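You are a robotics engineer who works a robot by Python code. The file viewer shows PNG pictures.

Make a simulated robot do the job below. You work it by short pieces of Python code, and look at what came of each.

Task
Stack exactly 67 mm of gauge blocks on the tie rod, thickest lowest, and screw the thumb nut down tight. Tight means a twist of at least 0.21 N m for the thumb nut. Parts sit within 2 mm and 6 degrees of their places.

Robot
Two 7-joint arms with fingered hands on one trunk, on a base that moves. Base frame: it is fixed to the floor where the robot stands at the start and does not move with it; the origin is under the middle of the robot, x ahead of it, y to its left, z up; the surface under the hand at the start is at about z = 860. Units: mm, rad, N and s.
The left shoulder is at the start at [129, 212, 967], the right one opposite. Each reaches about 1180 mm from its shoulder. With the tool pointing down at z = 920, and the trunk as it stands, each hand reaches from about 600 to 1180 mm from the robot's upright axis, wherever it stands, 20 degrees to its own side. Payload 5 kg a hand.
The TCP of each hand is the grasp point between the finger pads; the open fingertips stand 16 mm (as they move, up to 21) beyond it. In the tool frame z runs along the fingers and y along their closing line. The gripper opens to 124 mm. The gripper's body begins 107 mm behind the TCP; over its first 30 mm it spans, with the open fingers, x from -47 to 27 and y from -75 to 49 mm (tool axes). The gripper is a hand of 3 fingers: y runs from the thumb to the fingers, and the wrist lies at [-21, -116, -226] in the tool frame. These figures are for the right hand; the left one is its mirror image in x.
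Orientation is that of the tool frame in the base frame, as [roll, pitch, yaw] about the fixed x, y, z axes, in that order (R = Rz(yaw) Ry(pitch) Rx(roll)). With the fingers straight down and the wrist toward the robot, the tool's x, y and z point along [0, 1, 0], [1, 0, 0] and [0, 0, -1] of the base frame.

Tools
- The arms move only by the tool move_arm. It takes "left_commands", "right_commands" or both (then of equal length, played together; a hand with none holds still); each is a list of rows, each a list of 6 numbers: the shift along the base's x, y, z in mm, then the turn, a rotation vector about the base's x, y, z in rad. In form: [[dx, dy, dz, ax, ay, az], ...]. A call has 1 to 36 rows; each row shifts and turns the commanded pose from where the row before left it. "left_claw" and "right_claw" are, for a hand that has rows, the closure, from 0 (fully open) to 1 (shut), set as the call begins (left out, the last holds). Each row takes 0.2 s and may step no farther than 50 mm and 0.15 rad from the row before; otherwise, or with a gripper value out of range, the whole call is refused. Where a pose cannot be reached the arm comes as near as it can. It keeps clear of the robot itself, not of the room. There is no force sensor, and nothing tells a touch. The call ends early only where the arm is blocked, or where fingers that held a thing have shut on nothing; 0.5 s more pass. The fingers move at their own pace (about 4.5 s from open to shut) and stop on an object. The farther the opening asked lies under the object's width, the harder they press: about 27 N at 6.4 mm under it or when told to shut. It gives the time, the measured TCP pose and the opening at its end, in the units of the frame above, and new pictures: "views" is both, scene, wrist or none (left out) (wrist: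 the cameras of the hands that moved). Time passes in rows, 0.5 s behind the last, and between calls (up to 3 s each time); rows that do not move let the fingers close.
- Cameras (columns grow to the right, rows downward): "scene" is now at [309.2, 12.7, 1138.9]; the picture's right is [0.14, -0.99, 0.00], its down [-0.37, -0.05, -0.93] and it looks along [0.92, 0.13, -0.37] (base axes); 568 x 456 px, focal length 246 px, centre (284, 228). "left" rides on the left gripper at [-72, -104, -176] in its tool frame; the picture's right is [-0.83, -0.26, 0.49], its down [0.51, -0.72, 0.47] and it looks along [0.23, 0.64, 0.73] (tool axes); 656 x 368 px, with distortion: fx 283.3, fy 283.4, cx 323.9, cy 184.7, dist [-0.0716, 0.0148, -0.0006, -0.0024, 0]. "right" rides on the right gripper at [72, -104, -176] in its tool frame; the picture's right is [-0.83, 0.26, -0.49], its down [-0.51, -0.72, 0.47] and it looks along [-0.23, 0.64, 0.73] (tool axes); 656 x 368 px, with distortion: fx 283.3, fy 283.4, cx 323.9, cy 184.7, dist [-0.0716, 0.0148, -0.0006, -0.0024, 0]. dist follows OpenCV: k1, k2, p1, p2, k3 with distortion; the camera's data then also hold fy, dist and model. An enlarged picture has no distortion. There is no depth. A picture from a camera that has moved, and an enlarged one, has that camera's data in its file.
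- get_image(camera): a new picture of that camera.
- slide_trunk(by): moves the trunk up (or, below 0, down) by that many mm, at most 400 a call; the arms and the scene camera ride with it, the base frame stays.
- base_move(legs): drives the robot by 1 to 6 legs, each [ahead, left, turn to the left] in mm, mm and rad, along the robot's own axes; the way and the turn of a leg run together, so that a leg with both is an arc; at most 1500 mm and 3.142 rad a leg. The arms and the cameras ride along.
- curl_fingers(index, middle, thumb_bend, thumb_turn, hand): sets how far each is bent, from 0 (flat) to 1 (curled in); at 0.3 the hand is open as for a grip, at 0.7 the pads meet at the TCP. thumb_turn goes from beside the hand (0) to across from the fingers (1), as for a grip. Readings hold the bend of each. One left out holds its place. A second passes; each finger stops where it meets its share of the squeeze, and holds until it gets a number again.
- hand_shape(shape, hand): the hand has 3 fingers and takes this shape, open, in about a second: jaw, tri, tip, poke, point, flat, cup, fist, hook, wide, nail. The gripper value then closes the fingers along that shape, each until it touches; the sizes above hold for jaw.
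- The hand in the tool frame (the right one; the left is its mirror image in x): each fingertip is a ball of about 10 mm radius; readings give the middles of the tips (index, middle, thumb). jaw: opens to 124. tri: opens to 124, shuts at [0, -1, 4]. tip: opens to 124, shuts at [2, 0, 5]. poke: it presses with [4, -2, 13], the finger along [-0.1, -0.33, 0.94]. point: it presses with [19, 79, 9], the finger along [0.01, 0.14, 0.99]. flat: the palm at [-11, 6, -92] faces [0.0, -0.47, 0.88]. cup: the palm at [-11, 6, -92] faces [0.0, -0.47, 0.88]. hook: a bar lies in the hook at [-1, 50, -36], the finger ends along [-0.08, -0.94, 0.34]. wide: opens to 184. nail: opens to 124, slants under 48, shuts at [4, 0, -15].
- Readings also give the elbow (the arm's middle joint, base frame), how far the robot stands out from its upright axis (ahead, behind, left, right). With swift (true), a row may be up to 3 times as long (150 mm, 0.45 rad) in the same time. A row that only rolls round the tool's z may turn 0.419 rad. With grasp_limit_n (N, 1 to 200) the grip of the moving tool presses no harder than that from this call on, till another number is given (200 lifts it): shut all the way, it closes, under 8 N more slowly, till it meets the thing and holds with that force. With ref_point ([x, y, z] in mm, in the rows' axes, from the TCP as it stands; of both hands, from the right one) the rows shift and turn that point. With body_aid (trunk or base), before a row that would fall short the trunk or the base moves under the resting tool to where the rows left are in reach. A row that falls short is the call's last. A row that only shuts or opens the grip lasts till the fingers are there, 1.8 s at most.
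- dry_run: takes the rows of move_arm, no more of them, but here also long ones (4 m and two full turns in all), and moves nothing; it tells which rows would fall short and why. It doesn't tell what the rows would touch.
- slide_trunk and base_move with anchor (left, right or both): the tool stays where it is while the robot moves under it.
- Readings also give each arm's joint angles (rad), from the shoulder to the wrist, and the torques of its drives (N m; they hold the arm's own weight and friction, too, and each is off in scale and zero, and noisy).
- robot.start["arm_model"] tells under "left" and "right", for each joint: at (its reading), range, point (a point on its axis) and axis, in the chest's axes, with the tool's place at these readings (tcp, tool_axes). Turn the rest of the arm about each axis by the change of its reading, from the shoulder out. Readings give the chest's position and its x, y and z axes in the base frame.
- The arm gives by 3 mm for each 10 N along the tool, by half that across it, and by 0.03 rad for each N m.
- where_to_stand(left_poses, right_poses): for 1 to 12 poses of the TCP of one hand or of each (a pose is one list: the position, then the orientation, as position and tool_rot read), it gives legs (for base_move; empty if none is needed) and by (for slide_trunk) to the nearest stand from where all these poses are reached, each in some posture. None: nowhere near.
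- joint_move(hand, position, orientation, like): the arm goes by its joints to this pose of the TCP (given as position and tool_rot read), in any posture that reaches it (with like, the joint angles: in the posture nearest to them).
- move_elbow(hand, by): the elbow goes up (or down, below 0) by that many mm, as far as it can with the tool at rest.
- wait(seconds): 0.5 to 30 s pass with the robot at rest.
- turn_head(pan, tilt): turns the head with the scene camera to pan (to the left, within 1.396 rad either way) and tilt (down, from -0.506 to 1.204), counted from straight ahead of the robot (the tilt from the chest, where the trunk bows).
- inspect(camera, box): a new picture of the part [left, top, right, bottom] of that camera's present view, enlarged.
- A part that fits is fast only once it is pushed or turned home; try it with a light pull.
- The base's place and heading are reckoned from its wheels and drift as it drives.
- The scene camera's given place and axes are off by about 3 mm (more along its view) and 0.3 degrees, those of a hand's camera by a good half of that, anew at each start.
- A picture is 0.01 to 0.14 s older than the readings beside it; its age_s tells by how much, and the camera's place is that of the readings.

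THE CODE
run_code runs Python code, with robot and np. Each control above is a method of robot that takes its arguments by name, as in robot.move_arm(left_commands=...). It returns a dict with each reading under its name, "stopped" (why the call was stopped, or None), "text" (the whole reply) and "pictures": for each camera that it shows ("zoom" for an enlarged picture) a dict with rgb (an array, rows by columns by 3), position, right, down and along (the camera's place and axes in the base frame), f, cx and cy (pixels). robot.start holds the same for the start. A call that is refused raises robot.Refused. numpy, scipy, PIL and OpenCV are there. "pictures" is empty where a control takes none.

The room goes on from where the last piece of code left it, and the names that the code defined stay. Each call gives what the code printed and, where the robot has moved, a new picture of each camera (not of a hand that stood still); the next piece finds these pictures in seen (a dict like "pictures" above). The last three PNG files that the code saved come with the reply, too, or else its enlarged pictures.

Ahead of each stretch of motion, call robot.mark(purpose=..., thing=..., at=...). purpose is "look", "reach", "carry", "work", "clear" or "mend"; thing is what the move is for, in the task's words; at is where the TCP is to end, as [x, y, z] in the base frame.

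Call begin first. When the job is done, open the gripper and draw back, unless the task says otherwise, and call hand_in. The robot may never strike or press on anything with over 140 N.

Request:
begin()

```text
The code runs in /workdir/runs/start0.
clock: 0.0
left_position: [576.6, 273.8, 1221.7]
left_tool_rot: [-3.14, 0.0, 1.571]
left_opening: 123.8
left_shape: jaw
left_bend: [0.3, 0.3, 0.3, 0.97]
left_fingertips: [[-9.2, 70.6, 3.5], [16.4, 70.8, 5.8], [0.0, -71.9, 2.2]]
left_joint angles: [2.864, 0.988, -1.047, 1.911, 1.681, -2.011, 0.934]
left_joint torques: [21.47, -9.15, 10.51, -7.3, -0.94, 1.02, -0.16]
left_elbow: [364.3, 596.1, 1134.9]
right_position: [748.6, -253.1, 1219.7]
right_tool_rot: [-3.141, 0.001, 1.573]
right_opening: 123.7
right_shape: jaw
right_bend: [0.3, 0.3, 0.3, 0.97]
right_fingertips: [[8.7, 70.9, 4.1], [-16.1, 71.8, 4.6], [0.6, -72.1, 1.6]]
right_joint angles: [2.623, 0.737, -0.899, 1.59, -1.829, 2.009, -2.429]
right_joint torques: [37.74, -3.65, 10.44, -1.57, -0.55, -1.47, -0.3]
right_elbow: [477.7, -511.8, 1104.8]
trunk travel left (down, up): [-162.0, 402.0]
robot x, y, heading: [0.3, 2.7, -0.003]
stands out: [843.0, 306.0, 687.0, 609.0]
chest position: [113.8, 1.0, 980.5]
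chest axes: [[0.7416, 0.0, -0.6708], [0.0, 1.0, 0.0], [0.6708, 0.0, 0.7416]]
head pan, tilt: [0.138, 0.382]
at 0 s; pictures: scene, right, left
```

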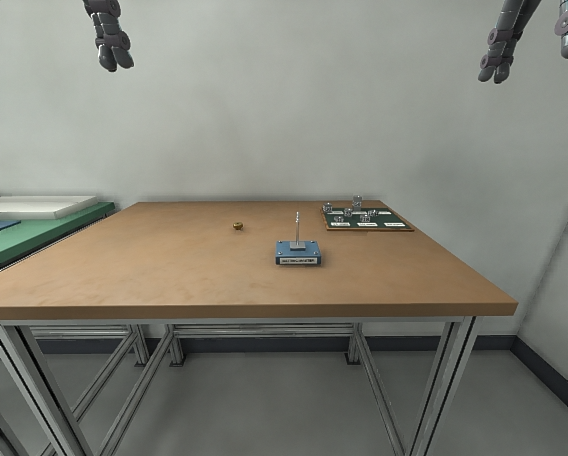

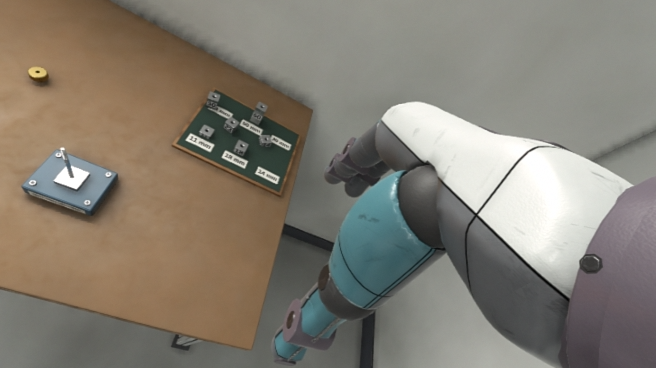

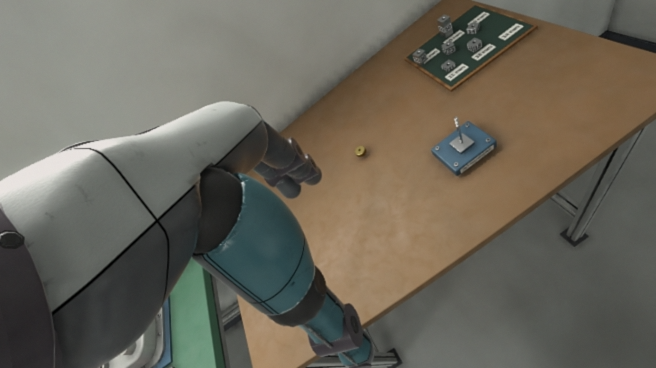

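```python
import numpy as np, cv2
from PIL import Image
print(robot.start.keys())
for k,v in robot.start['pictures'].items():
    print(k,{a:b for a,b in v.items() if a!='rgb'})
print(robot.start['arm_model'])
r=robot.inspect(camera='scene',box=[315,185,420,240]); z1=r['pictures']['zoom']; print({a:b for a,b in z1.items() if a!='rgb'}, z1['rgb'].shape)
r=robot.inspect(camera='scene',box=[255,200,340,275]); z2=r['pictures']['zoom']
r=robot.inspect(camera='right',box=[165,80,310,200]); z3=r['pictures']['zoom']
print(r['text'])
```

```text
dict_keys(['stopped', 'text', 'clock', 'left_position', 'left_tool_rot', 'left_opening', 'left_shape', 'left_bend', 'left_fingertips', 'left_joint angles', 'left_joint torques', 'left_elbow', 'right_position', 'right_tool_rot', 'right_opening', 'right_shape', 'right_bend', 'right_fingertips', 'right_joint angles', 'right_joint torques', 'right_elbow', 'trunk travel left (down, up)', 'robot x, y, heading', 'stands out', 'chest position', 'chest axes', 'head pan, tilt', 'pictures', 'arm_model'])
scene {'position': array([ 309.2,   12.7, 1138.9]), 'right': array([ 0.1366, -0.9906,  0.    ]), 'down': array([-0.37  , -0.051 , -0.9276]), 'along': array([ 0.9189,  0.1268, -0.3735]), 'f': 246.4, 'cx': 284.0, 'cy': 228.0, 'age_s': 0.092}
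right {'position': array([ 642.2, -180.9, 1395.2]), 'right': array([ 0.262 , -0.8297,  0.4928]), 'down': array([-0.721 , -0.5077, -0.4715]), 'along': array([ 0.6413, -0.2319, -0.7314]), 'f': 283.3, 'cx': 323.9, 'cy': 184.7, 'fy': 283.4, 'dist': array([-0.0716,  0.0148, -0.0006, -0.0024,  0.    ]), 'model': 'radial', 'age_s': 0.103}
left {'position': array([ 474.4,  201.5, 1397.9]), 'right': array([-0.2626, -0.8301, -0.492 ]), 'down': array([-0.7204,  0.5078, -0.4724]), 'along': array([ 0.6421,  0.2303, -0.7313]), 'f': 283.3, 'cx': 323.9, 'cy': 184.7, 'fy': 283.4, 'dist': array([-0.0716,  0.0148, -0.0006, -0.0024,  0.    ]), 'model': 'radial', 'age_s': 0.114}
{'left': {'at': [2.86356, 0.98855, -1.04755, 1.91061, 1.68023, -2.0101, 0.9334], 'range': [[-1.15192, 2.96706], [-0.40143, 2.56563], [-2.56563, 2.56563], [0.03491, 2.51327], [-2.86234, 2.86234], [-2.00713, 2.00713], [-3.00197, 3.00197]], 'point': [[20.0, 127.9, 0.0], [20.0, 211.7, 0.0], [41.7, 331.6, 75.9], [82.1, 594.2, 282.8], [39.2, 514.0, 396.8], [-55.8, 295.5, 579.7], [-1.7, 295.6, 569.3]], 'axis': [[0.0, -1.0, 0.0], [-0.9616, 0.0, 0.2745], [-0.1509, -0.8353, -0.5287], [0.9475, -0.2748, 0.1635], [0.3161, 0.7275, -0.609], [-0.1515, -0.595, -0.7893], [-0.9821, 0.0, 0.1886]], 'slides': [False, False, False, False, False, False, False], 'tcp': [181.4, 274.2, 490.1], 'tool_axes': [[0.0, 1.0, 0.0001], [0.7416, 0.0, 0.6708], [0.6708, 0.0001, -0.7416]]}, 'right': {'at': [2.62288, 0.73705, -0.89867, 1.59017, -1.82893, 2.00835, -2.42915], 'range': [[-1.15192, 2.96706], [-0.40143, 2.56563], [-2.56563, 2.56563], [0.03491, 2.51327], [-2.86234, 2.86234], [-2.00713, 2.00713], [-3.00197, 3.00197]], 'point': [[20.0, -128.0, 0.0], [20.0, -211.7, 0.0], [72.7, -308.2, 92.3], [185.5, -512.4, 335.2], [157.9, -452.4, 465.1], [71.7, -274.6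, 691.2], [125.7, -274.6, 680.8]], 'axis': [[0.0, -1.0, 0.0], [0.8685, 0.0, -0.4957], [0.3671, -0.6721, 0.6431], [-0.887, -0.4611, 0.0245], [-0.2872, 0.5924, 0.7527], [-0.1231, 0.7565, -0.6423], [0.9821, -0.0001, -0.1883]], 'slides': [False, False, False, False, False, False, False], 'tcp': [308.9, -253.2, 601.7], 'tool_axes': [[0.0, 1.0, -0.0005], [0.7414, 0.0004, 0.671], [0.671, -0.0004, -0.7414]]}}
{'position': array([ 309.2,   12.7, 1138.9]), 'right': array([ 0.1366, -0.9906,  0.    ]), 'down': array([-0.37  , -0.051 , -0.9276]), 'along': array([ 0.9189,  0.1268, -0.3735]), 'f': 1332.6, 'cx': -167.7, 'cy': 311.8, 'age_s': 0.092} (456, 568, 3)
3.03 times; it has an f, cx and cy of its own
at 0 s; pictures: 002_zoom.png, 003_zoom.png, 004_zoom.png
```

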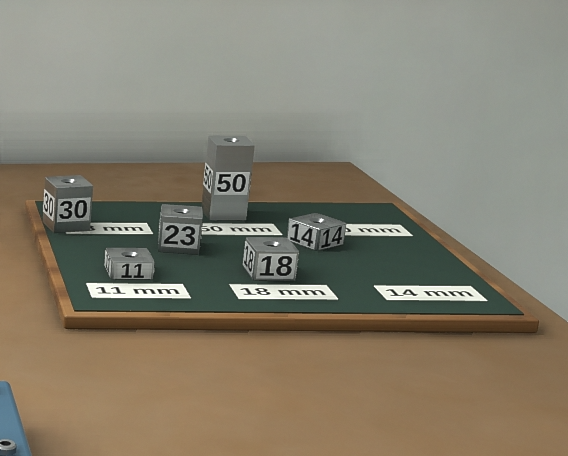

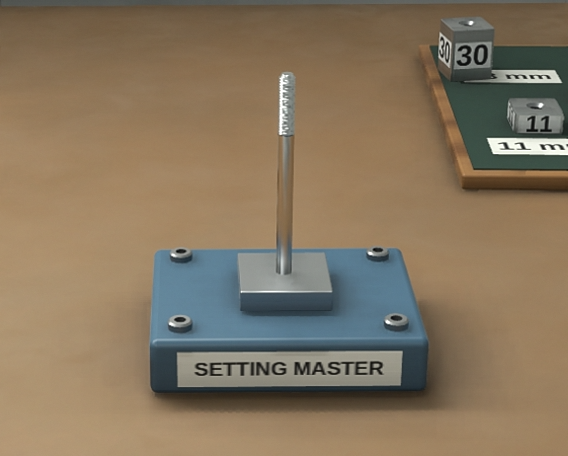

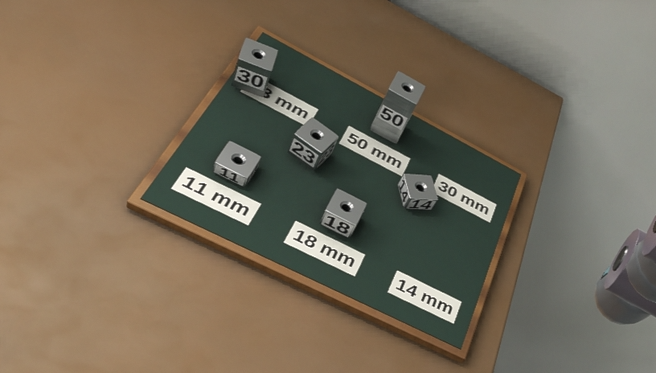

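```python
Z={}
def zoom(name,cam,box):
    r=robot.inspect(camera=cam,box=box); Z[name]=r['pictures']['zoom']; print(name,r['text'].split('\n')[0], Z[name]['rgb'].shape); return Z[name]
Z['s_tray']=z1;Z['s_rod']=z2;Z['r_tray']=z3
zoom('s_nut','scene',[218,210,258,242])
zoom('r_nut','right',[8,58,68,92])
zoom('l_nut','left',[331,135,391,169])
```

```text
s_nut 14.20 times; it has an f, cx and cy of its own (456, 568, 3)
r_nut 9.42 times; it has an f, cx and cy of its own (373, 656, 3)
l_nut 10.83 times; it has an f, cx and cy of its own (373, 656, 3)
at 0 s; pictures: 005_zoom.png, 006_zoom.png, 007_zoom.png
```

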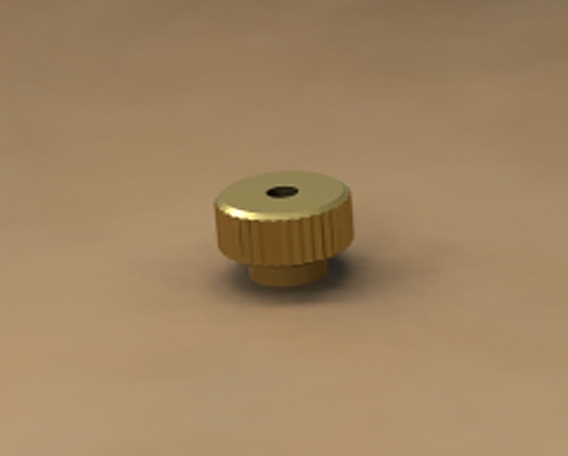

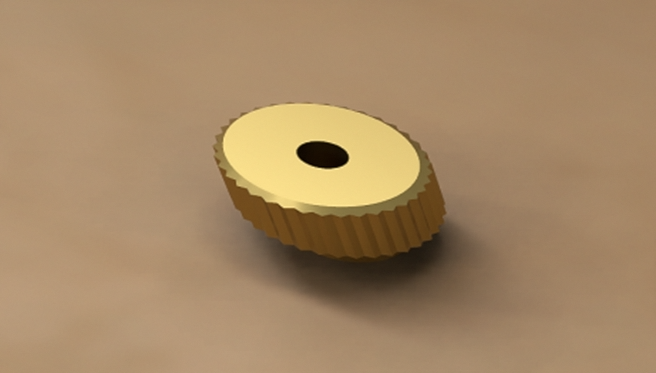

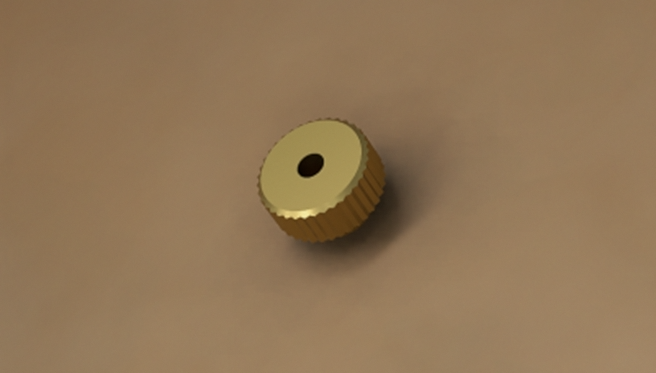

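```python
zoom('r_rod','right',[5,138,140,222])
zoom('l_rod','left',[405,108,525,182])
zoom('l_tray','left',[400,0,545,92])
```

```text
r_rod 4.14 times; it has an f, cx and cy of its own (373, 656, 3)
l_rod 4.83 times; it has an f, cx and cy of its own (373, 656, 3)
l_tray 3.59 times; it has an f, cx and cy of its own (373, 656, 3)
at 0 s; pictures: 008_zoom.png, 009_zoom.png, 010_zoom.png
```

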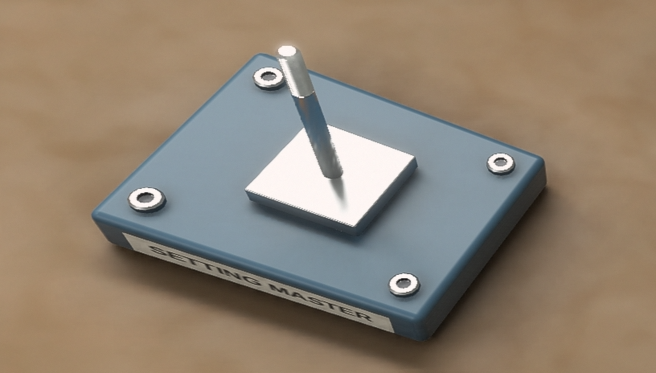

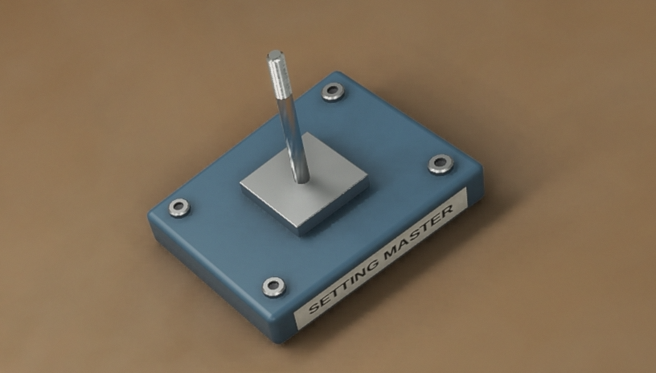

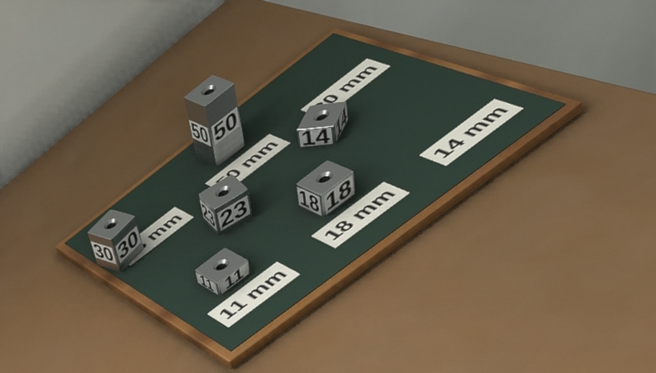

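```python
from scipy.spatial.transform import Rotation as Rot
np.set_printoptions(precision=2,suppress=True,linewidth=150)
def ray(p,uv):
    u,v=uv
    if 'dist' in p and p.get('dist') is not None:
        K=np.array([[p['f'],0,p['cx']],[0,p.get('fy',p['f']),p['cy']],[0,0,1]])
        x,y=cv2.undistortPoints(np.array([[[u,v]]],float),K,np.array(p['dist'],float))[0,0]
    else:
        x=(u-p['cx'])/p['f'];y=(v-p['cy'])/p['f']
    d=x*np.array(p['right'])+y*np.array(p['down'])+np.array(p['along'])
    return np.array(p['position'],float),d/np.linalg.norm(d)
def proj(p,X):
    X=np.atleast_2d(X)-np.array(p['position'])
    c=np.stack([X@np.array(p['right']),X@np.array(p['down']),X@np.array(p['along'])],1)
    if 'dist' in p and p.get('dist') is not None:
        K=np.array([[p['f'],0,p['cx']],[0,p.get('fy',p['f']),p['cy']],[0,0,1]])
        o=cv2.projectPoints(c,np.zeros(3),np.zeros(3),K,np.array(p['dist'],float))[0][:,0]
    else:
        o=np.stack([p['f']*c[:,0]/c[:,2]+p['cx'],p['f']*c[:,1]/c[:,2]+p['cy']],1)
    return o if len(o)>1 else o[0]
def tri(obs):
    A=np.zeros((3,3));b=np.zeros(3);R=[]
    for n,uv in obs:
        o,d=ray(Z[n] if isinstance(n,str) else n,uv);M=np.eye(3)-np.outer(d,d);A+=M;b+=M@o;R.append((o,M))
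    X=np.linalg.solve(A,b)
    return X,np.array([np.linalg.norm(M@(X-o)) for o,M in R])
def onz(p,uv,z):
    o,d=ray(Z[p] if isinstance(p,str) else p,uv);return o+d*(z-o[2])/d[2]
pts={'nut':[('s_nut',(282,191.5)),('r_nut',(322.5,154.5)),('l_nut',(310.5,165))],
'rodtop':[('s_rod',(287.5,74)),('r_rod',(287.5,50)),('l_rod',(275,55))],
'rodbot':[('s_rod',(284,272)),('r_rod',(333,173)),('l_rod',(302,178))],
'sFL':[('s_rod',(180,320)),('r_rod',(146.5,198)),('l_rod',(273.5,286))],
'sFR':[('s_rod',(396,318)),('r_rod',(404,283.5)),('l_rod',(441,162))],
'sBL':[('s_rod',(181,252)),('r_rod',(268,76)),('l_rod',(179,206))],
'sBR':[('s_rod',(377,251)),('r_rod',(500,162)),('l_rod',(333,90))],
'b30':[('s_tray',(68.5,179)),('r_tray',(258,54)),('l_tray',(112,222))],
'b23':[('s_tray',(181,209.5)),('r_tray',(316.5,134)),('l_tray',(224.5,190))],
'b14':[('s_tray',(318,217)),('r_tray',(421,186.5)),('l_tray',(322.5,115))],
'b18':[('s_tray',(271,243)),('r_tray',(346.5,206.5)),('l_tray',(325,176))],
'b11':[('s_tray',(130.5,253.5)),('r_tray',(239,159)),('l_tray',(221.5,266))],
'b50':[('s_tray',(231,138.5)),('r_tray',(407,87)),('l_tray',(209.5,89.5))],
'trayFL':[('s_tray',(65,318)),('r_tray',(127,204)),('l_tray',(233,360))],
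'trayFR':[('s_tray',(538,322)),('r_tray',(466,357)),('l_tray',(581,102))],
}
P={}
for k,o in pts.items():
    P[k],e=tri(o);print(k,P[k],e,' RL:',tri(o[1:])[0])
```

```text
nut [966.55 244.31 878.83] [2.72 1.18 1.73]  RL: [966.54 245.95 878.52]
rodtop [821.83  54.95 969.79] [2.64 1.36 1.47]  RL: [821.72  56.47 969.85]
rodbot [821.86  54.81 891.16] [2.9  1.68 1.59]  RL: [821.47  56.32 892.12]
sFL [787.75  89.3  885.77] [2.57 1.55 1.17]  RL: [787.41  90.62 886.53]
sFR [798.72  11.93 886.69] [2.88 1.79 1.36]  RL: [798.35  13.46 887.93]
sBL [844.85  97.77 886.21] [2.82 1.72 1.29]  RL: [844.33  99.15 887.3 ]
sBR [855.92  20.64 886.54] [3.09 1.87 1.56]  RL: [855.41  22.25 887.84]
b30 [1129.89  -20.08  903.48] [3.81 2.06 3.11]  RL: [1130.54  -18.07  902.89]
b23 [1098.37  -86.43  896.35] [3.99 2.01 2.81]  RL: [1098.55  -84.32  896.35]
b14 [1116.78 -169.46  888.61] [4.99 2.1  3.84]  RL: [1118.88 -167.4   886.5 ]
b18 [1058.55 -133.01  890.88] [4.14 2.23 3.15]  RL: [1058.51 -130.76  891.24]
b11 [1050.97  -54.03  882.78] [4.44 1.75 3.09]  RL: [1052.22  -51.78  881.27]
b50 [1166.68 -121.21  923.31] [4.7  2.25 3.65]  RL: [1168.3  -119.01  921.92]
trayFL [981.04 -17.47 870.02] [3.06 1.95 2.31]  RL: [980.1  -15.86 871.75]
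trayFR [1010.16 -263.86  869.52] [5.4  3.02 3.08]  RL: [1009.23 -260.2   871.62]
at 0 s; pictures: none, as the robot has not moved
```

```python
S=robot.start['pictures']
for uv in [(0,306),(517,303),(381,200),(138,202)]:
    print('table',onz(S['scene'],uv,860))
print('platen',[onz('r_rod',uv,892) for uv in [(245,189),(354,227),(416,157)]])
print('platen',[onz('l_rod',uv,892) for uv in [(239,181),(297,228),(369,176),(308,133)]])
print('nut dia',np.linalg.norm(onz('s_nut',(215,205),876)-onz('s_nut',(352,197),876)))
zoom('s_thr','scene',[283,207,311,229])
zoom('r_30','right',[188,84,258,144])
zoom('r_14','right',[220,112,290,162])
def pose(p,yaw): return [float(p[0]),float(p[1]),float(p[2]),float(np.pi),0.0,float(np.pi/2+yaw)]
print(robot.where_to_stand(right_poses=[pose([1130,-18,890],0.1),pose([1130,-18,1020],0.1),pose([1098,-85,890],0.1),pose([1118,-168,885],0.7),pose([822,56,1000],0.1),pose([822,56,910],0.1)],left_poses=[pose([966,246,875],0),pose([822,56,980],0)])['text'])
```

```text
table [578.56 536.28 860.  ]
table [ 707.   -338.33  860.  ]
table [1364.83 -255.05  860.  ]
table [1196.64  740.4   860.  ]
platen [array([802.48,  70.46, 892.  ]), array([807.01,  37.34, 892.  ]), array([840.08,  41.74, 892.  ])]
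platen [array([836.7 ,  75.41, 892.  ]), array([802.32,  70.73, 892.  ]), array([806.91,  37.47, 892.  ]), array([840.18,  42.66, 892.  ])]
nut dia 28.272744552737986
s_thr 16.00 times; it has an f, cx and cy of its own (456, 568, 3)
r_30 6.01 times; it has an f, cx and cy of its own (373, 656, 3)
r_14 7.34 times; it has an f, cx and cy of its own (373, 656, 3)
legs: [[225.0, 0.0, 0.0]]
by: 0.0
at 0 s; pictures: scene, 011_zoom.png, 012_zoom.png, 013_zoom.png
```

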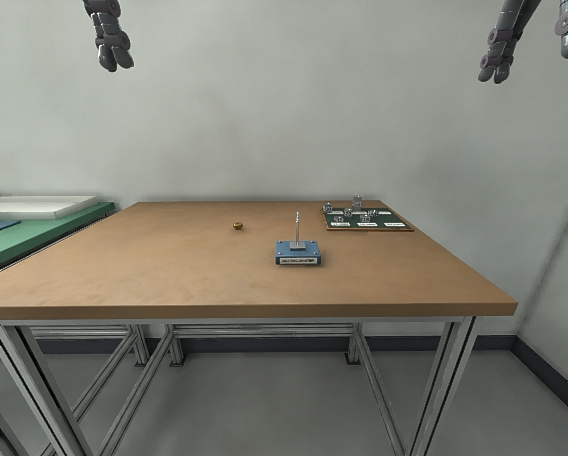

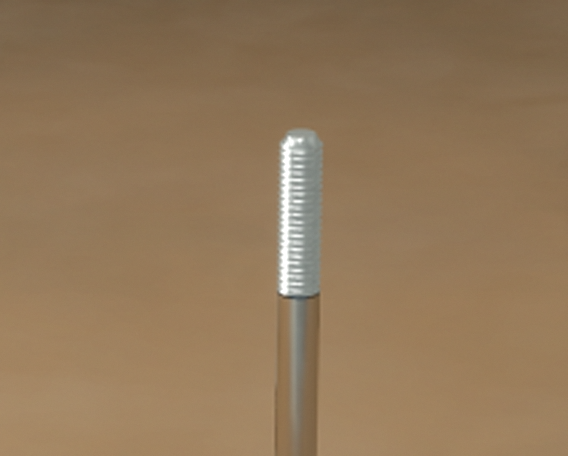

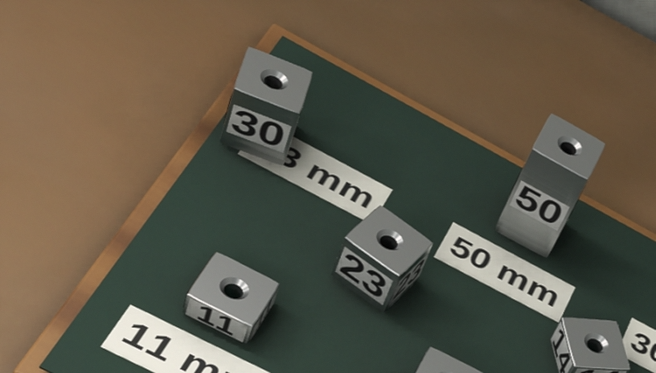

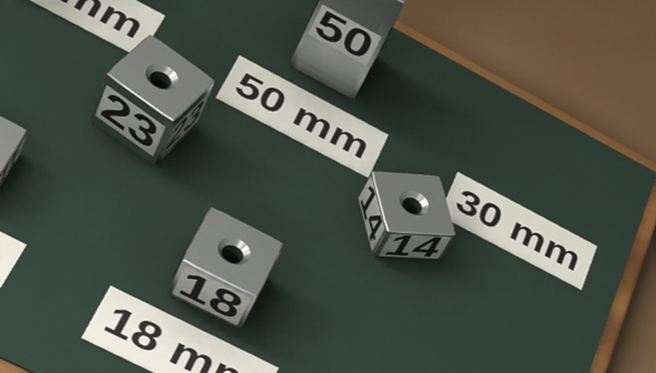

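```python
def sq(name,uvs,z):
    C=np.array([onz(name,uv,z) for uv in uvs]);c=C.mean(0)
    e=np.roll(C,-1,0)-C
    ang=np.arctan2(e[:,1],e[:,0]);a=np.angle(np.exp(4j*ang).sum())/4
    return c,np.degrees(a),np.linalg.norm(e,axis=1)
print('30',sq('r_30',[(248,47),(313,70),(298,113),(233,89)],903))
print('23',sq('r_14',[(151,35),(213,78),(169,120),(107,75)],896))
print('14',sq('r_14',[(372,171),(440,176),(455,235),(387,232)],887))
print('18',sq('r_14',[(210,208),(283,242),(257,294),(184,259)],891))
print('platen',sq('l_rod',[(239,181),(297,228),(369,176),(308,133)],892))
AM=robot.start['arm_model']
def fk(side,q,full=False):
    m=AM[side];T=np.eye(4);pts=[];axs=[]
    for i in range(7):
        a=np.array(m['axis'][i]);a=a/np.linalg.norm(a);p=np.array(m['point'][i])
        pts.append(T[:3,:3]@p+T[:3,3]);axs.append(T[:3,:3]@a)
        R=Rot.from_rotvec(a*(q[i]-m['at'][i])).as_matrix()
        Ti=np.eye(4);Ti[:3,:3]=R;Ti[:3,3]=p-R@p;T=T@Ti
    p=T[:3,:3]@np.array(m['tcp'])+T[:3,3];R=T[:3,:3]@np.array(m['tool_axes']).T
    return (p,R,np.array(pts),np.array(axs)) if full else (p,R)
CP=np.array(robot.start['chest position']);CR=np.array(robot.start['chest axes']).T
for s in ['left','right']:
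    p,R=fk(s,robot.start[s+'_joint angles']);print(CP+CR@p,CR@R)
R0=np.array([[0,1,0],[1,0,0],[0,0,-1.]]).T
def Rz(a): return Rot.from_rotvec([0,0,a]).as_matrix()
def ik(side,pw,Rw,q0,cp=None,cr=None,it=150):
    cp=CP if cp is None else cp;cr=CR if cr is None else cr
    pt=cr.T@(np.array(pw)-cp);Rt=cr.T@Rw
    lo,hi=np.array(AM[side]['range']).T
    q=np.clip(np.array(q0,float),lo,hi)
    for k in range(it):
        p,R,pts,axs=fk(side,q,True)
        e=np.r_[(pt-p)/300,Rot.from_matrix(Rt@R.T).as_rotvec()]
        if np.linalg.norm(e)<1e-3:break
        J=np.vstack([np.cross(axs,p-pts).T/300,axs.T])
        free=np.ones(7,bool)
        for _ in range(3):
            Jf=J*free
            dq=Jf.T@np.linalg.solve(Jf@Jf.T+1e-3*np.eye(6),e)
            bad=((q<=lo+1e-6)&(dq<0))|((q>=hi-1e-6)&(dq>0))
            if not bad.any():break
            free&=~bad
        n=np.abs(dq).max()
        if n>0.25:dq*=0.25/n
        q=np.clip(q+dq,lo,hi)
    return q,np.linalg.norm(e)
import time
t=time.time()
for side in ['left','right']:
  for sh in [0,100,225]:
    q0,e=ik(side,[822-sh,56,980],R0,robot.start[side+'_joint angles'])
    out=[]
    for sg in [1,-1]:
        q=q0.copy();a=0
        while abs(a)<300:
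            q2,e2=ik(side,[822-sh,56,980],Rz(np.radians(a+sg*10))@R0,q,it=40)
            if e2>3e-3:break
            q=q2;a+=sg*10
        out.append((a,q))
    print(side,sh,round(e,4),q0,out)
print(time.time()-t)
```

```text
30 (array([1128.11,  -19.08,  903.  ]), np.float64(17.90484309328454), array([23.49, 24.38, 23.07, 23.48]))
23 (array([1096.45,  -84.94,  896.  ]), np.float64(-5.441461873470029), array([22.07, 24.42, 21.95, 23.61]))
14 (array([1115.81, -167.88,  887.  ]), np.float64(37.03009887853201), array([23.58, 23.46, 23.45, 23.79]))
18 (array([1056.79, -131.3 ,  891.  ]), np.float64(7.06380728227966), array([23.22, 22.75, 22.82, 22.12]))
platen (array([821.53,  56.57, 892.  ]), np.float64(7.638474124797423), array([34.7 , 33.58, 33.67, 32.94]))
[ 576.58  274.91 1222.47] [[ 0.  1. -0.]
 [ 1. -0.  0.]
 [ 0. -0. -1.]]
[ 746.47 -252.31 1219.41] [[ 0.  1. -0.]
 [ 1. -0. -0.]
 [-0. -0. -1.]]
left 0 0.0 [ 2.52  0.61 -1.34  1.77  1.22 -1.62  1.11] [(100, array([ 2.94,  0.17, -2.09,  1.28,  1.96, -2.01,  2.58])), (-170, array([ 2.86,  0.16, -2.24,  0.9 ,  2.79, -2.01, -2.34]))]
left 100 0.0 [ 2.56  0.68 -1.32  2.02  1.29 -1.7   1.28] [(80, array([ 2.96,  0.36, -1.88,  1.71,  1.83, -2.01,  2.56])), (-200, array([ 2.96,  0.27, -2.11,  1.34,  2.59, -2.01, -2.59]))]
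left 225 0.0001 [ 2.63  0.73 -1.27  2.29  1.44 -1.79  1.51] [(60, array([ 2.97,  0.49, -1.69,  2.1 ,  1.82, -2.01,  2.53])), (-210, array([ 2.89,  0.44, -1.81,  1.74,  2.54, -2.01, -2.35]))]
right 0 0.0 [ 2.38  0.36 -1.15  1.67 -2.1   1.79 -2.  ] [(50, array([ 2.29,  0.42, -1.02,  1.58, -1.75,  1.49, -2.9 ])), (-100, array([ 2.94, -0.06, -2.14,  1.08, -1.06,  2.01, -0.56]))]
right 100 0.0005 [ 2.38  0.4  -1.12  1.92 -2.02  1.91 -1.82] [(60, array([ 2.25,  0.48, -0.96,  1.82, -1.65,  1.52, -2.89])), (-80, array([ 2.94,  0.14, -1.86,  1.54, -1.24,  2.01, -0.53]))]
right 225 0.0002 [ 2.46  0.41 -1.13  2.18 -1.83  2.   -1.53] [(80, array([ 2.19,  0.5 , -0.87,  2.03, -1.45,  1.55, -3.  ])), (-60, array([ 2.94,  0.25, -1.66,  1.94, -1.28,  2.01, -0.53]))]
0.40303468704223633
at 0 s; pictures: none, as the robot has not moved
```

```python
B={'30':([1129,-19,893],17.9),'23':([1097,-85,888],-5.4),'14':([1116,-168,888],37.0),'14b':([1116,-168,888],-53.0)}
for sh in [0,50,100,150,225]:
    for k,(p,a) in B.items():
        o=[]
        for dz in [0,110]:
            q,e=ik('right',np.array(p)+[-sh,0,dz],Rz(np.radians(a))@R0,robot.start['right_joint angles'])
            o.append((round(e,3),q))
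        print(sh,k,o)
p0=np.array(robot.start['right_position'])
for k,(p,a) in B.items():
    d=np.array(p)-p0
    print(k,robot.dry_run(right_commands=[[d[0],d[1],d[2]+100,0,0,np.radians(a)],[0,0,-100,0,0,0]])['text'])
```

```text
0 30 [(np.float64(0.031), array([ 2.48,  0.09, -1.59,  0.51, -1.57,  1.06, -3.  ])), (np.float64(0.097), array([ 2.56,  0.07, -1.43,  0.45, -1.69,  1.17, -3.  ]))]
0 23 [(np.float64(0.001), array([ 2.32,  0.23, -1.16,  0.83, -2.23,  1.36, -2.51])), (np.float64(0.0), array([ 2.47,  0.15, -1.13,  0.64, -2.18,  1.41, -2.62]))]
0 14 [(np.float64(0.495), array([ 2.55,  0.58, -1.75,  0.98, -1.51,  0.91, -3.  ])), (np.float64(0.549), array([ 2.65,  0.56, -1.73,  0.93, -1.45,  1.01, -3.  ]))]
0 14b [(np.float64(0.001), array([ 2.42,  0.  , -1.26,  0.3 , -2.43,  1.53, -1.98])), (np.float64(0.073), array([ 2.54,  0.  , -1.27,  0.28, -2.41,  1.61, -2.04]))]
50 30 [(np.float64(0.001), array([ 2.3 ,  0.2 , -1.1 ,  0.83, -2.06,  1.28, -2.88])), (np.float64(0.0), array([ 2.46,  0.12, -1.07,  0.64, -2.02,  1.36, -2.98]))]
50 23 [(np.float64(0.001), array([ 2.28,  0.35, -1.16,  1.1 , -2.24,  1.45, -2.39])), (np.float64(0.001), array([ 2.42,  0.28, -1.13,  0.96, -2.18,  1.52, -2.47]))]
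50 14 [(np.float64(0.419), array([ 2.56,  0.65, -1.74,  1.11, -1.49,  0.95, -3.  ])), (np.float64(0.424), array([ 2.59,  0.62, -1.57,  1.04, -1.52,  1.11, -3.  ]))]
50 14b [(np.float64(0.0), array([ 2.36,  0.24, -1.26,  0.83, -2.41,  1.74, -1.79])), (np.float64(0.0), array([ 2.5 ,  0.15, -1.25,  0.63, -2.39,  1.76, -1.92]))]
100 30 [(np.float64(0.0), array([ 2.26,  0.31, -1.11,  1.1 , -2.08,  1.35, -2.74])), (np.float64(0.0), array([ 2.41,  0.25, -1.07,  0.96, -2.02,  1.44, -2.81]))]
100 23 [(np.float64(0.0), array([ 2.26,  0.43, -1.16,  1.31, -2.23,  1.52, -2.29])), (np.float64(0.0), array([ 2.4 ,  0.38, -1.13,  1.19, -2.17,  1.61, -2.37]))]
100 14 [(np.float64(0.292), array([ 2.58,  0.7 , -1.73,  1.25, -1.48,  0.97, -3.  ])), (np.float64(0.341), array([ 2.45,  0.66, -1.27,  1.17, -1.67,  1.28, -3.  ]))]
100 14b [(np.float64(0.0), array([ 2.33,  0.35, -1.25,  1.1 , -2.38,  1.86, -1.69])), (np.float64(0.0), array([ 2.47,  0.29, -1.24,  0.96, -2.35,  1.91, -1.8 ]))]
150 30 [(np.float64(0.0), array([ 2.24,  0.39, -1.1 ,  1.31, -2.09,  1.41, -2.63])), (np.float64(0.0), array([ 2.38,  0.33, -1.07,  1.19, -2.02,  1.51, -2.69]))]
150 23 [(np.float64(0.0), array([ 2.24,  0.5 , -1.15,  1.49, -2.22,  1.59, -2.2 ])), (np.float64(0.0), array([ 2.38,  0.45, -1.12,  1.38, -2.14,  1.68, -2.27]))]
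150 14 [(np.float64(0.163), array([ 2.41,  0.74, -1.42,  1.38, -1.63,  1.14, -3.  ])), (np.float64(0.218), array([ 2.41,  0.69, -1.2 ,  1.3 , -1.67,  1.35, -3.  ]))]
150 14b [(np.float64(0.0), array([ 2.3 ,  0.44, -1.24,  1.31, -2.35,  1.95, -1.6 ])), (np.float64(0.0), array([ 2.45,  0.39, -1.22,  1.19, -2.31,  2.01, -1.7 ]))]
225 30 [(np.float64(0.0), array([ 2.2 ,  0.49, -1.1 ,  1.57, -2.08,  1.49, -2.49])), (np.float64(0.0), array([ 2.35,  0.43, -1.05,  1.46, -2.  ,  1.59, -2.54]))]
225 23 [(np.float64(0.0), array([ 2.22,  0.59, -1.14,  1.73, -2.19,  1.68, -2.08])), (np.float64(0.0), array([ 2.36,  0.54, -1.1 ,  1.62, -2.1 ,  1.77, -2.15]))]
225 14 [(np.float64(0.001), array([ 2.27,  0.78, -1.2 ,  1.58, -1.68,  1.27, -3.  ])), (np.float64(0.017), array([ 2.47,  0.74, -1.27,  1.49, -1.57,  1.35, -3.  ]))]
225 14b [(np.float64(0.0), array([ 2.36,  0.56, -1.34,  1.57, -2.19,  2.  , -1.43])), (np.float64(0.0), array([ 2.59,  0.53, -1.45,  1.46, -2.02,  2.  , -1.48]))]
30 right hand would fall short: row 1, 2 (row 1: joint 7 at its end (1 is at the shoulder); short by 43.0 mm and 0.035 rad; another posture of the arm reaches the last pose; with body_aid the robot looks for a place from which the rows are in reach)
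right fingertips at the last pose, as now bent (base frame): [[1192.0, 11.0, 889.0], [1201.0, -12.0, 888.0], [1059.0, -41.0, 891.0]]
23 every row is in reach
right fingertips at the last pose, as now bent (base frame): [[1167.0, -83.0, 884.0], [1166.0, -108.0, 883.0], [1024.0, -78.0, 886.0]]
14 right hand would fall short: row 1, 2 (row 1: joint 7 at its end (1 is at the shoulder); short by 163.0 mm and 0.227 rad; another posture of the arm reaches the last pose; with body_aid the robot looks for a place from which the rows are in reach)
right fingertips at the last pose, as now bent (base frame): [[1166.0, -118.0, 884.0], [1182.0, -138.0, 883.0], [1057.0, -211.0, 886.0]]
14b right hand would fall short: row 1, 2 (row 1: the arm is stretched; short by 20.0 mm and 0.035 rad; another posture of the arm reaches the last pose; with body_aid the robot looks for a place from which the rows are in reach)
right fingertips at the last pose, as now bent (base frame): [[1164.0, -219.0, 884.0], [1145.0, -235.0, 883.0], [1071.0, -111.0, 886.0]]
at 0 s; pictures: scene
```

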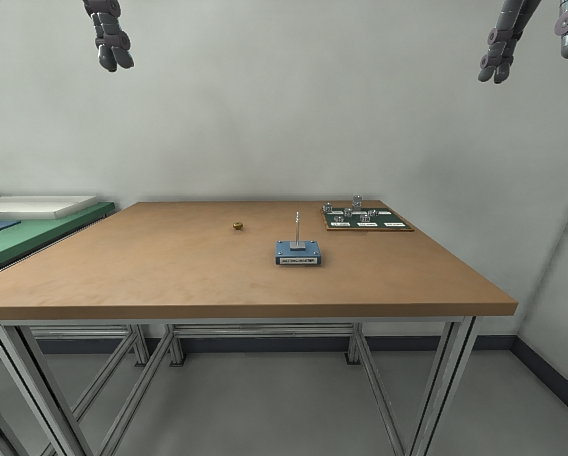

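```python
robot.mark(purpose='reach',thing='30 mm gauge block',at=[1129,-19,900])
last=robot.base_move(legs=[[110,0,0]])
print(last['text'])
```

```text
clock: 1.8
left_position: [685.7, 274.0, 1222.2]
left_tool_rot: [-3.14, 0.0, 1.571]
left_opening: 123.8
left_shape: jaw
left_bend: [0.3, 0.3, 0.3, 0.97]
left_fingertips: [[-9.2, 70.6, 3.5], [16.4, 70.8, 5.8], [0.0, -71.9, 2.2]]
left_joint angles: [2.864, 0.988, -1.047, 1.911, 1.681, -2.011, 0.934]
left_joint torques: [21.5, -8.69, 10.29, -7.38, -1.02, 1.11, -0.14]
left_elbow: [473.8, 592.8, 1137.3]
right_position: [854.6, -254.4, 1219.4]
right_tool_rot: [-3.141, 0.001, 1.573]
right_opening: 123.8
right_shape: jaw
right_bend: [0.3, 0.3, 0.3, 0.97]
right_fingertips: [[8.7, 70.9, 4.1], [-16.1, 71.8, 4.6], [0.6, -72.1, 1.6]]
right_joint angles: [2.623, 0.737, -0.899, 1.59, -1.829, 2.009, -2.429]
right_joint torques: [37.4, -3.22, 10.98, -0.58, -0.77, -1.58, -0.1]
right_elbow: [582.5, -512.6, 1107.4]
trunk travel left (down, up): [-162.0, 402.0]
robot x, y, heading: [109.3, 0.8, 0.002]
stands out: [842.0, 306.0, 687.0, 609.0]
chest position: [222.3, -0.2, 980.1]
chest axes: [[0.742, 0.0003, -0.6704], [-0.0003, 1.0, 0.0], [0.6704, 0.0002, 0.742]]
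head pan, tilt: [0.138, 0.382]
at 2 s; pictures: scene, right, left
```

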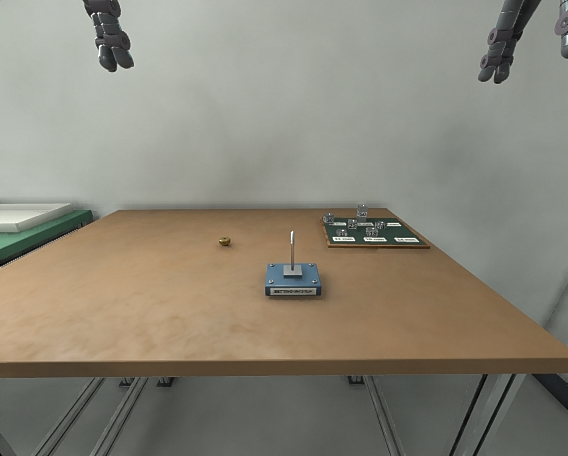

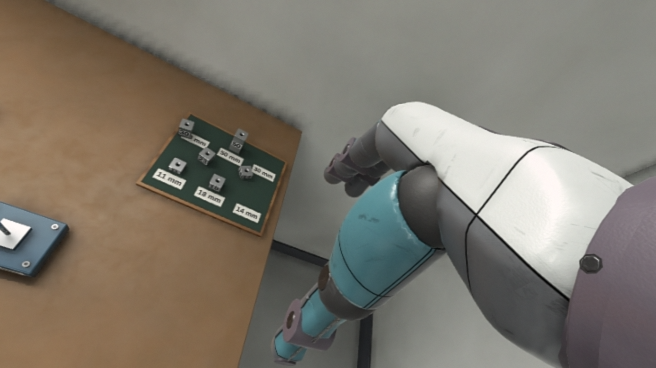

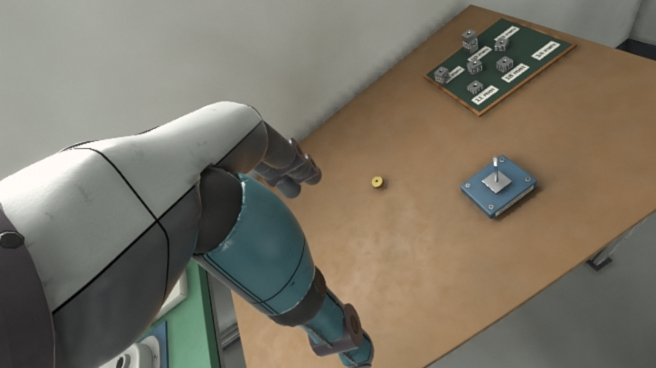

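```python
def zat(name,cam,X,mag=6,pic=None):
    p=pic if pic is not None else robot.get_image(camera=cam)['pictures'][cam]
    u,v=proj(p,np.array(X,float));H,W=p['rgb'].shape[:2]
    w,h=W/mag/2,H/mag/2
    u=np.clip(u,w,W-w);v=np.clip(v,h,H-h)
    r=robot.inspect(camera=cam,box=[int(round(u-w)),int(round(v-h)),int(round(u+w)),int(round(v+h))]);Z[name]=r['pictures']['zoom']
    Z[name]['state']={k:v for k,v in last.items() if k not in('pictures','text')}
    return Z[name]
def save(name,marks=None,scale=2,fn=None):
    im=cv2.resize(Z[name]['rgb'],None,fx=scale,fy=scale,interpolation=cv2.INTER_CUBIC)
    if marks is not None:
        for uv in np.atleast_2d(proj(Z[name],np.array(marks,float))):
            cv2.drawMarker(im,(int(round(uv[0]*scale)),int(round(uv[1]*scale))),(255,0,0),cv2.MARKER_CROSS,9,1)
    Image.fromarray(im).save(fn or name+'.png')
zat('s_rod1','scene',[822,56,925],6);save('s_rod1')
zat('l_rod1','left',[822,56,915],5.5);save('l_rod1')
zat('s_tray1','scene',[1110,-95,895],6);save('s_tray1')
```

```text
at 2 s; pictures: s_rod1.png, l_rod1.png, s_tray1.png
```

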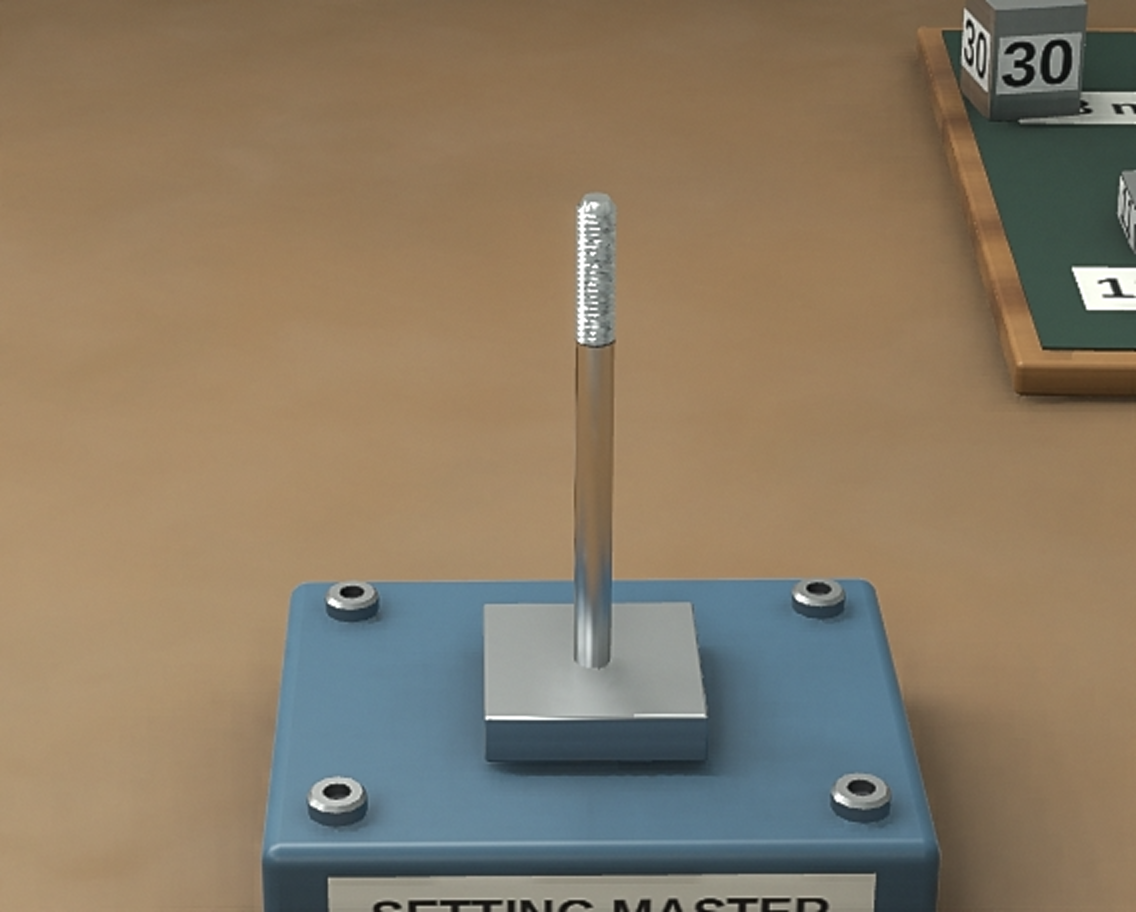

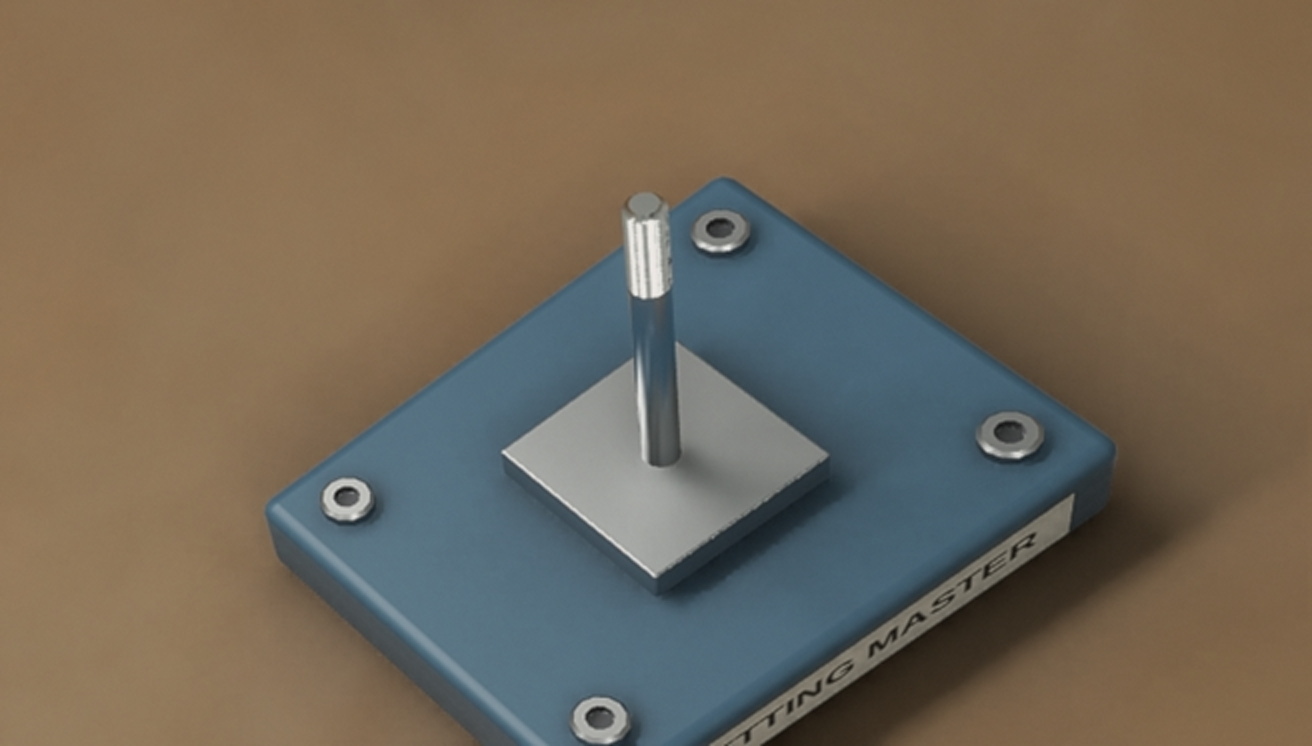

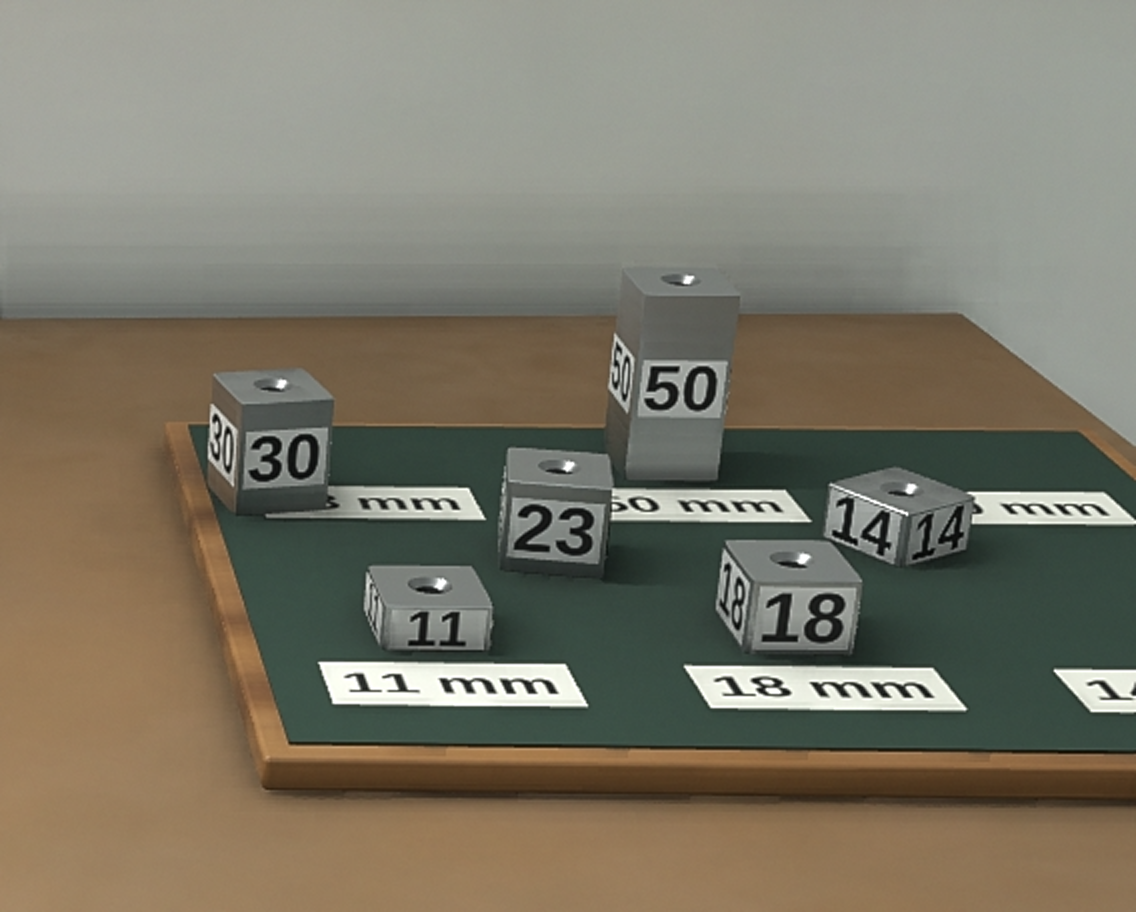

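```python
zat('r_tray1','right',[1110,-95,895],5);save('r_tray1')
zat('l_tray1','left',[1110,-95,895],5);save('l_tray1')
zat('l_nut1','left',[966,246,878],8);save('l_nut1')
```

```text
at 2 s; pictures: r_tray1.png, l_tray1.png, l_nut1.png
```

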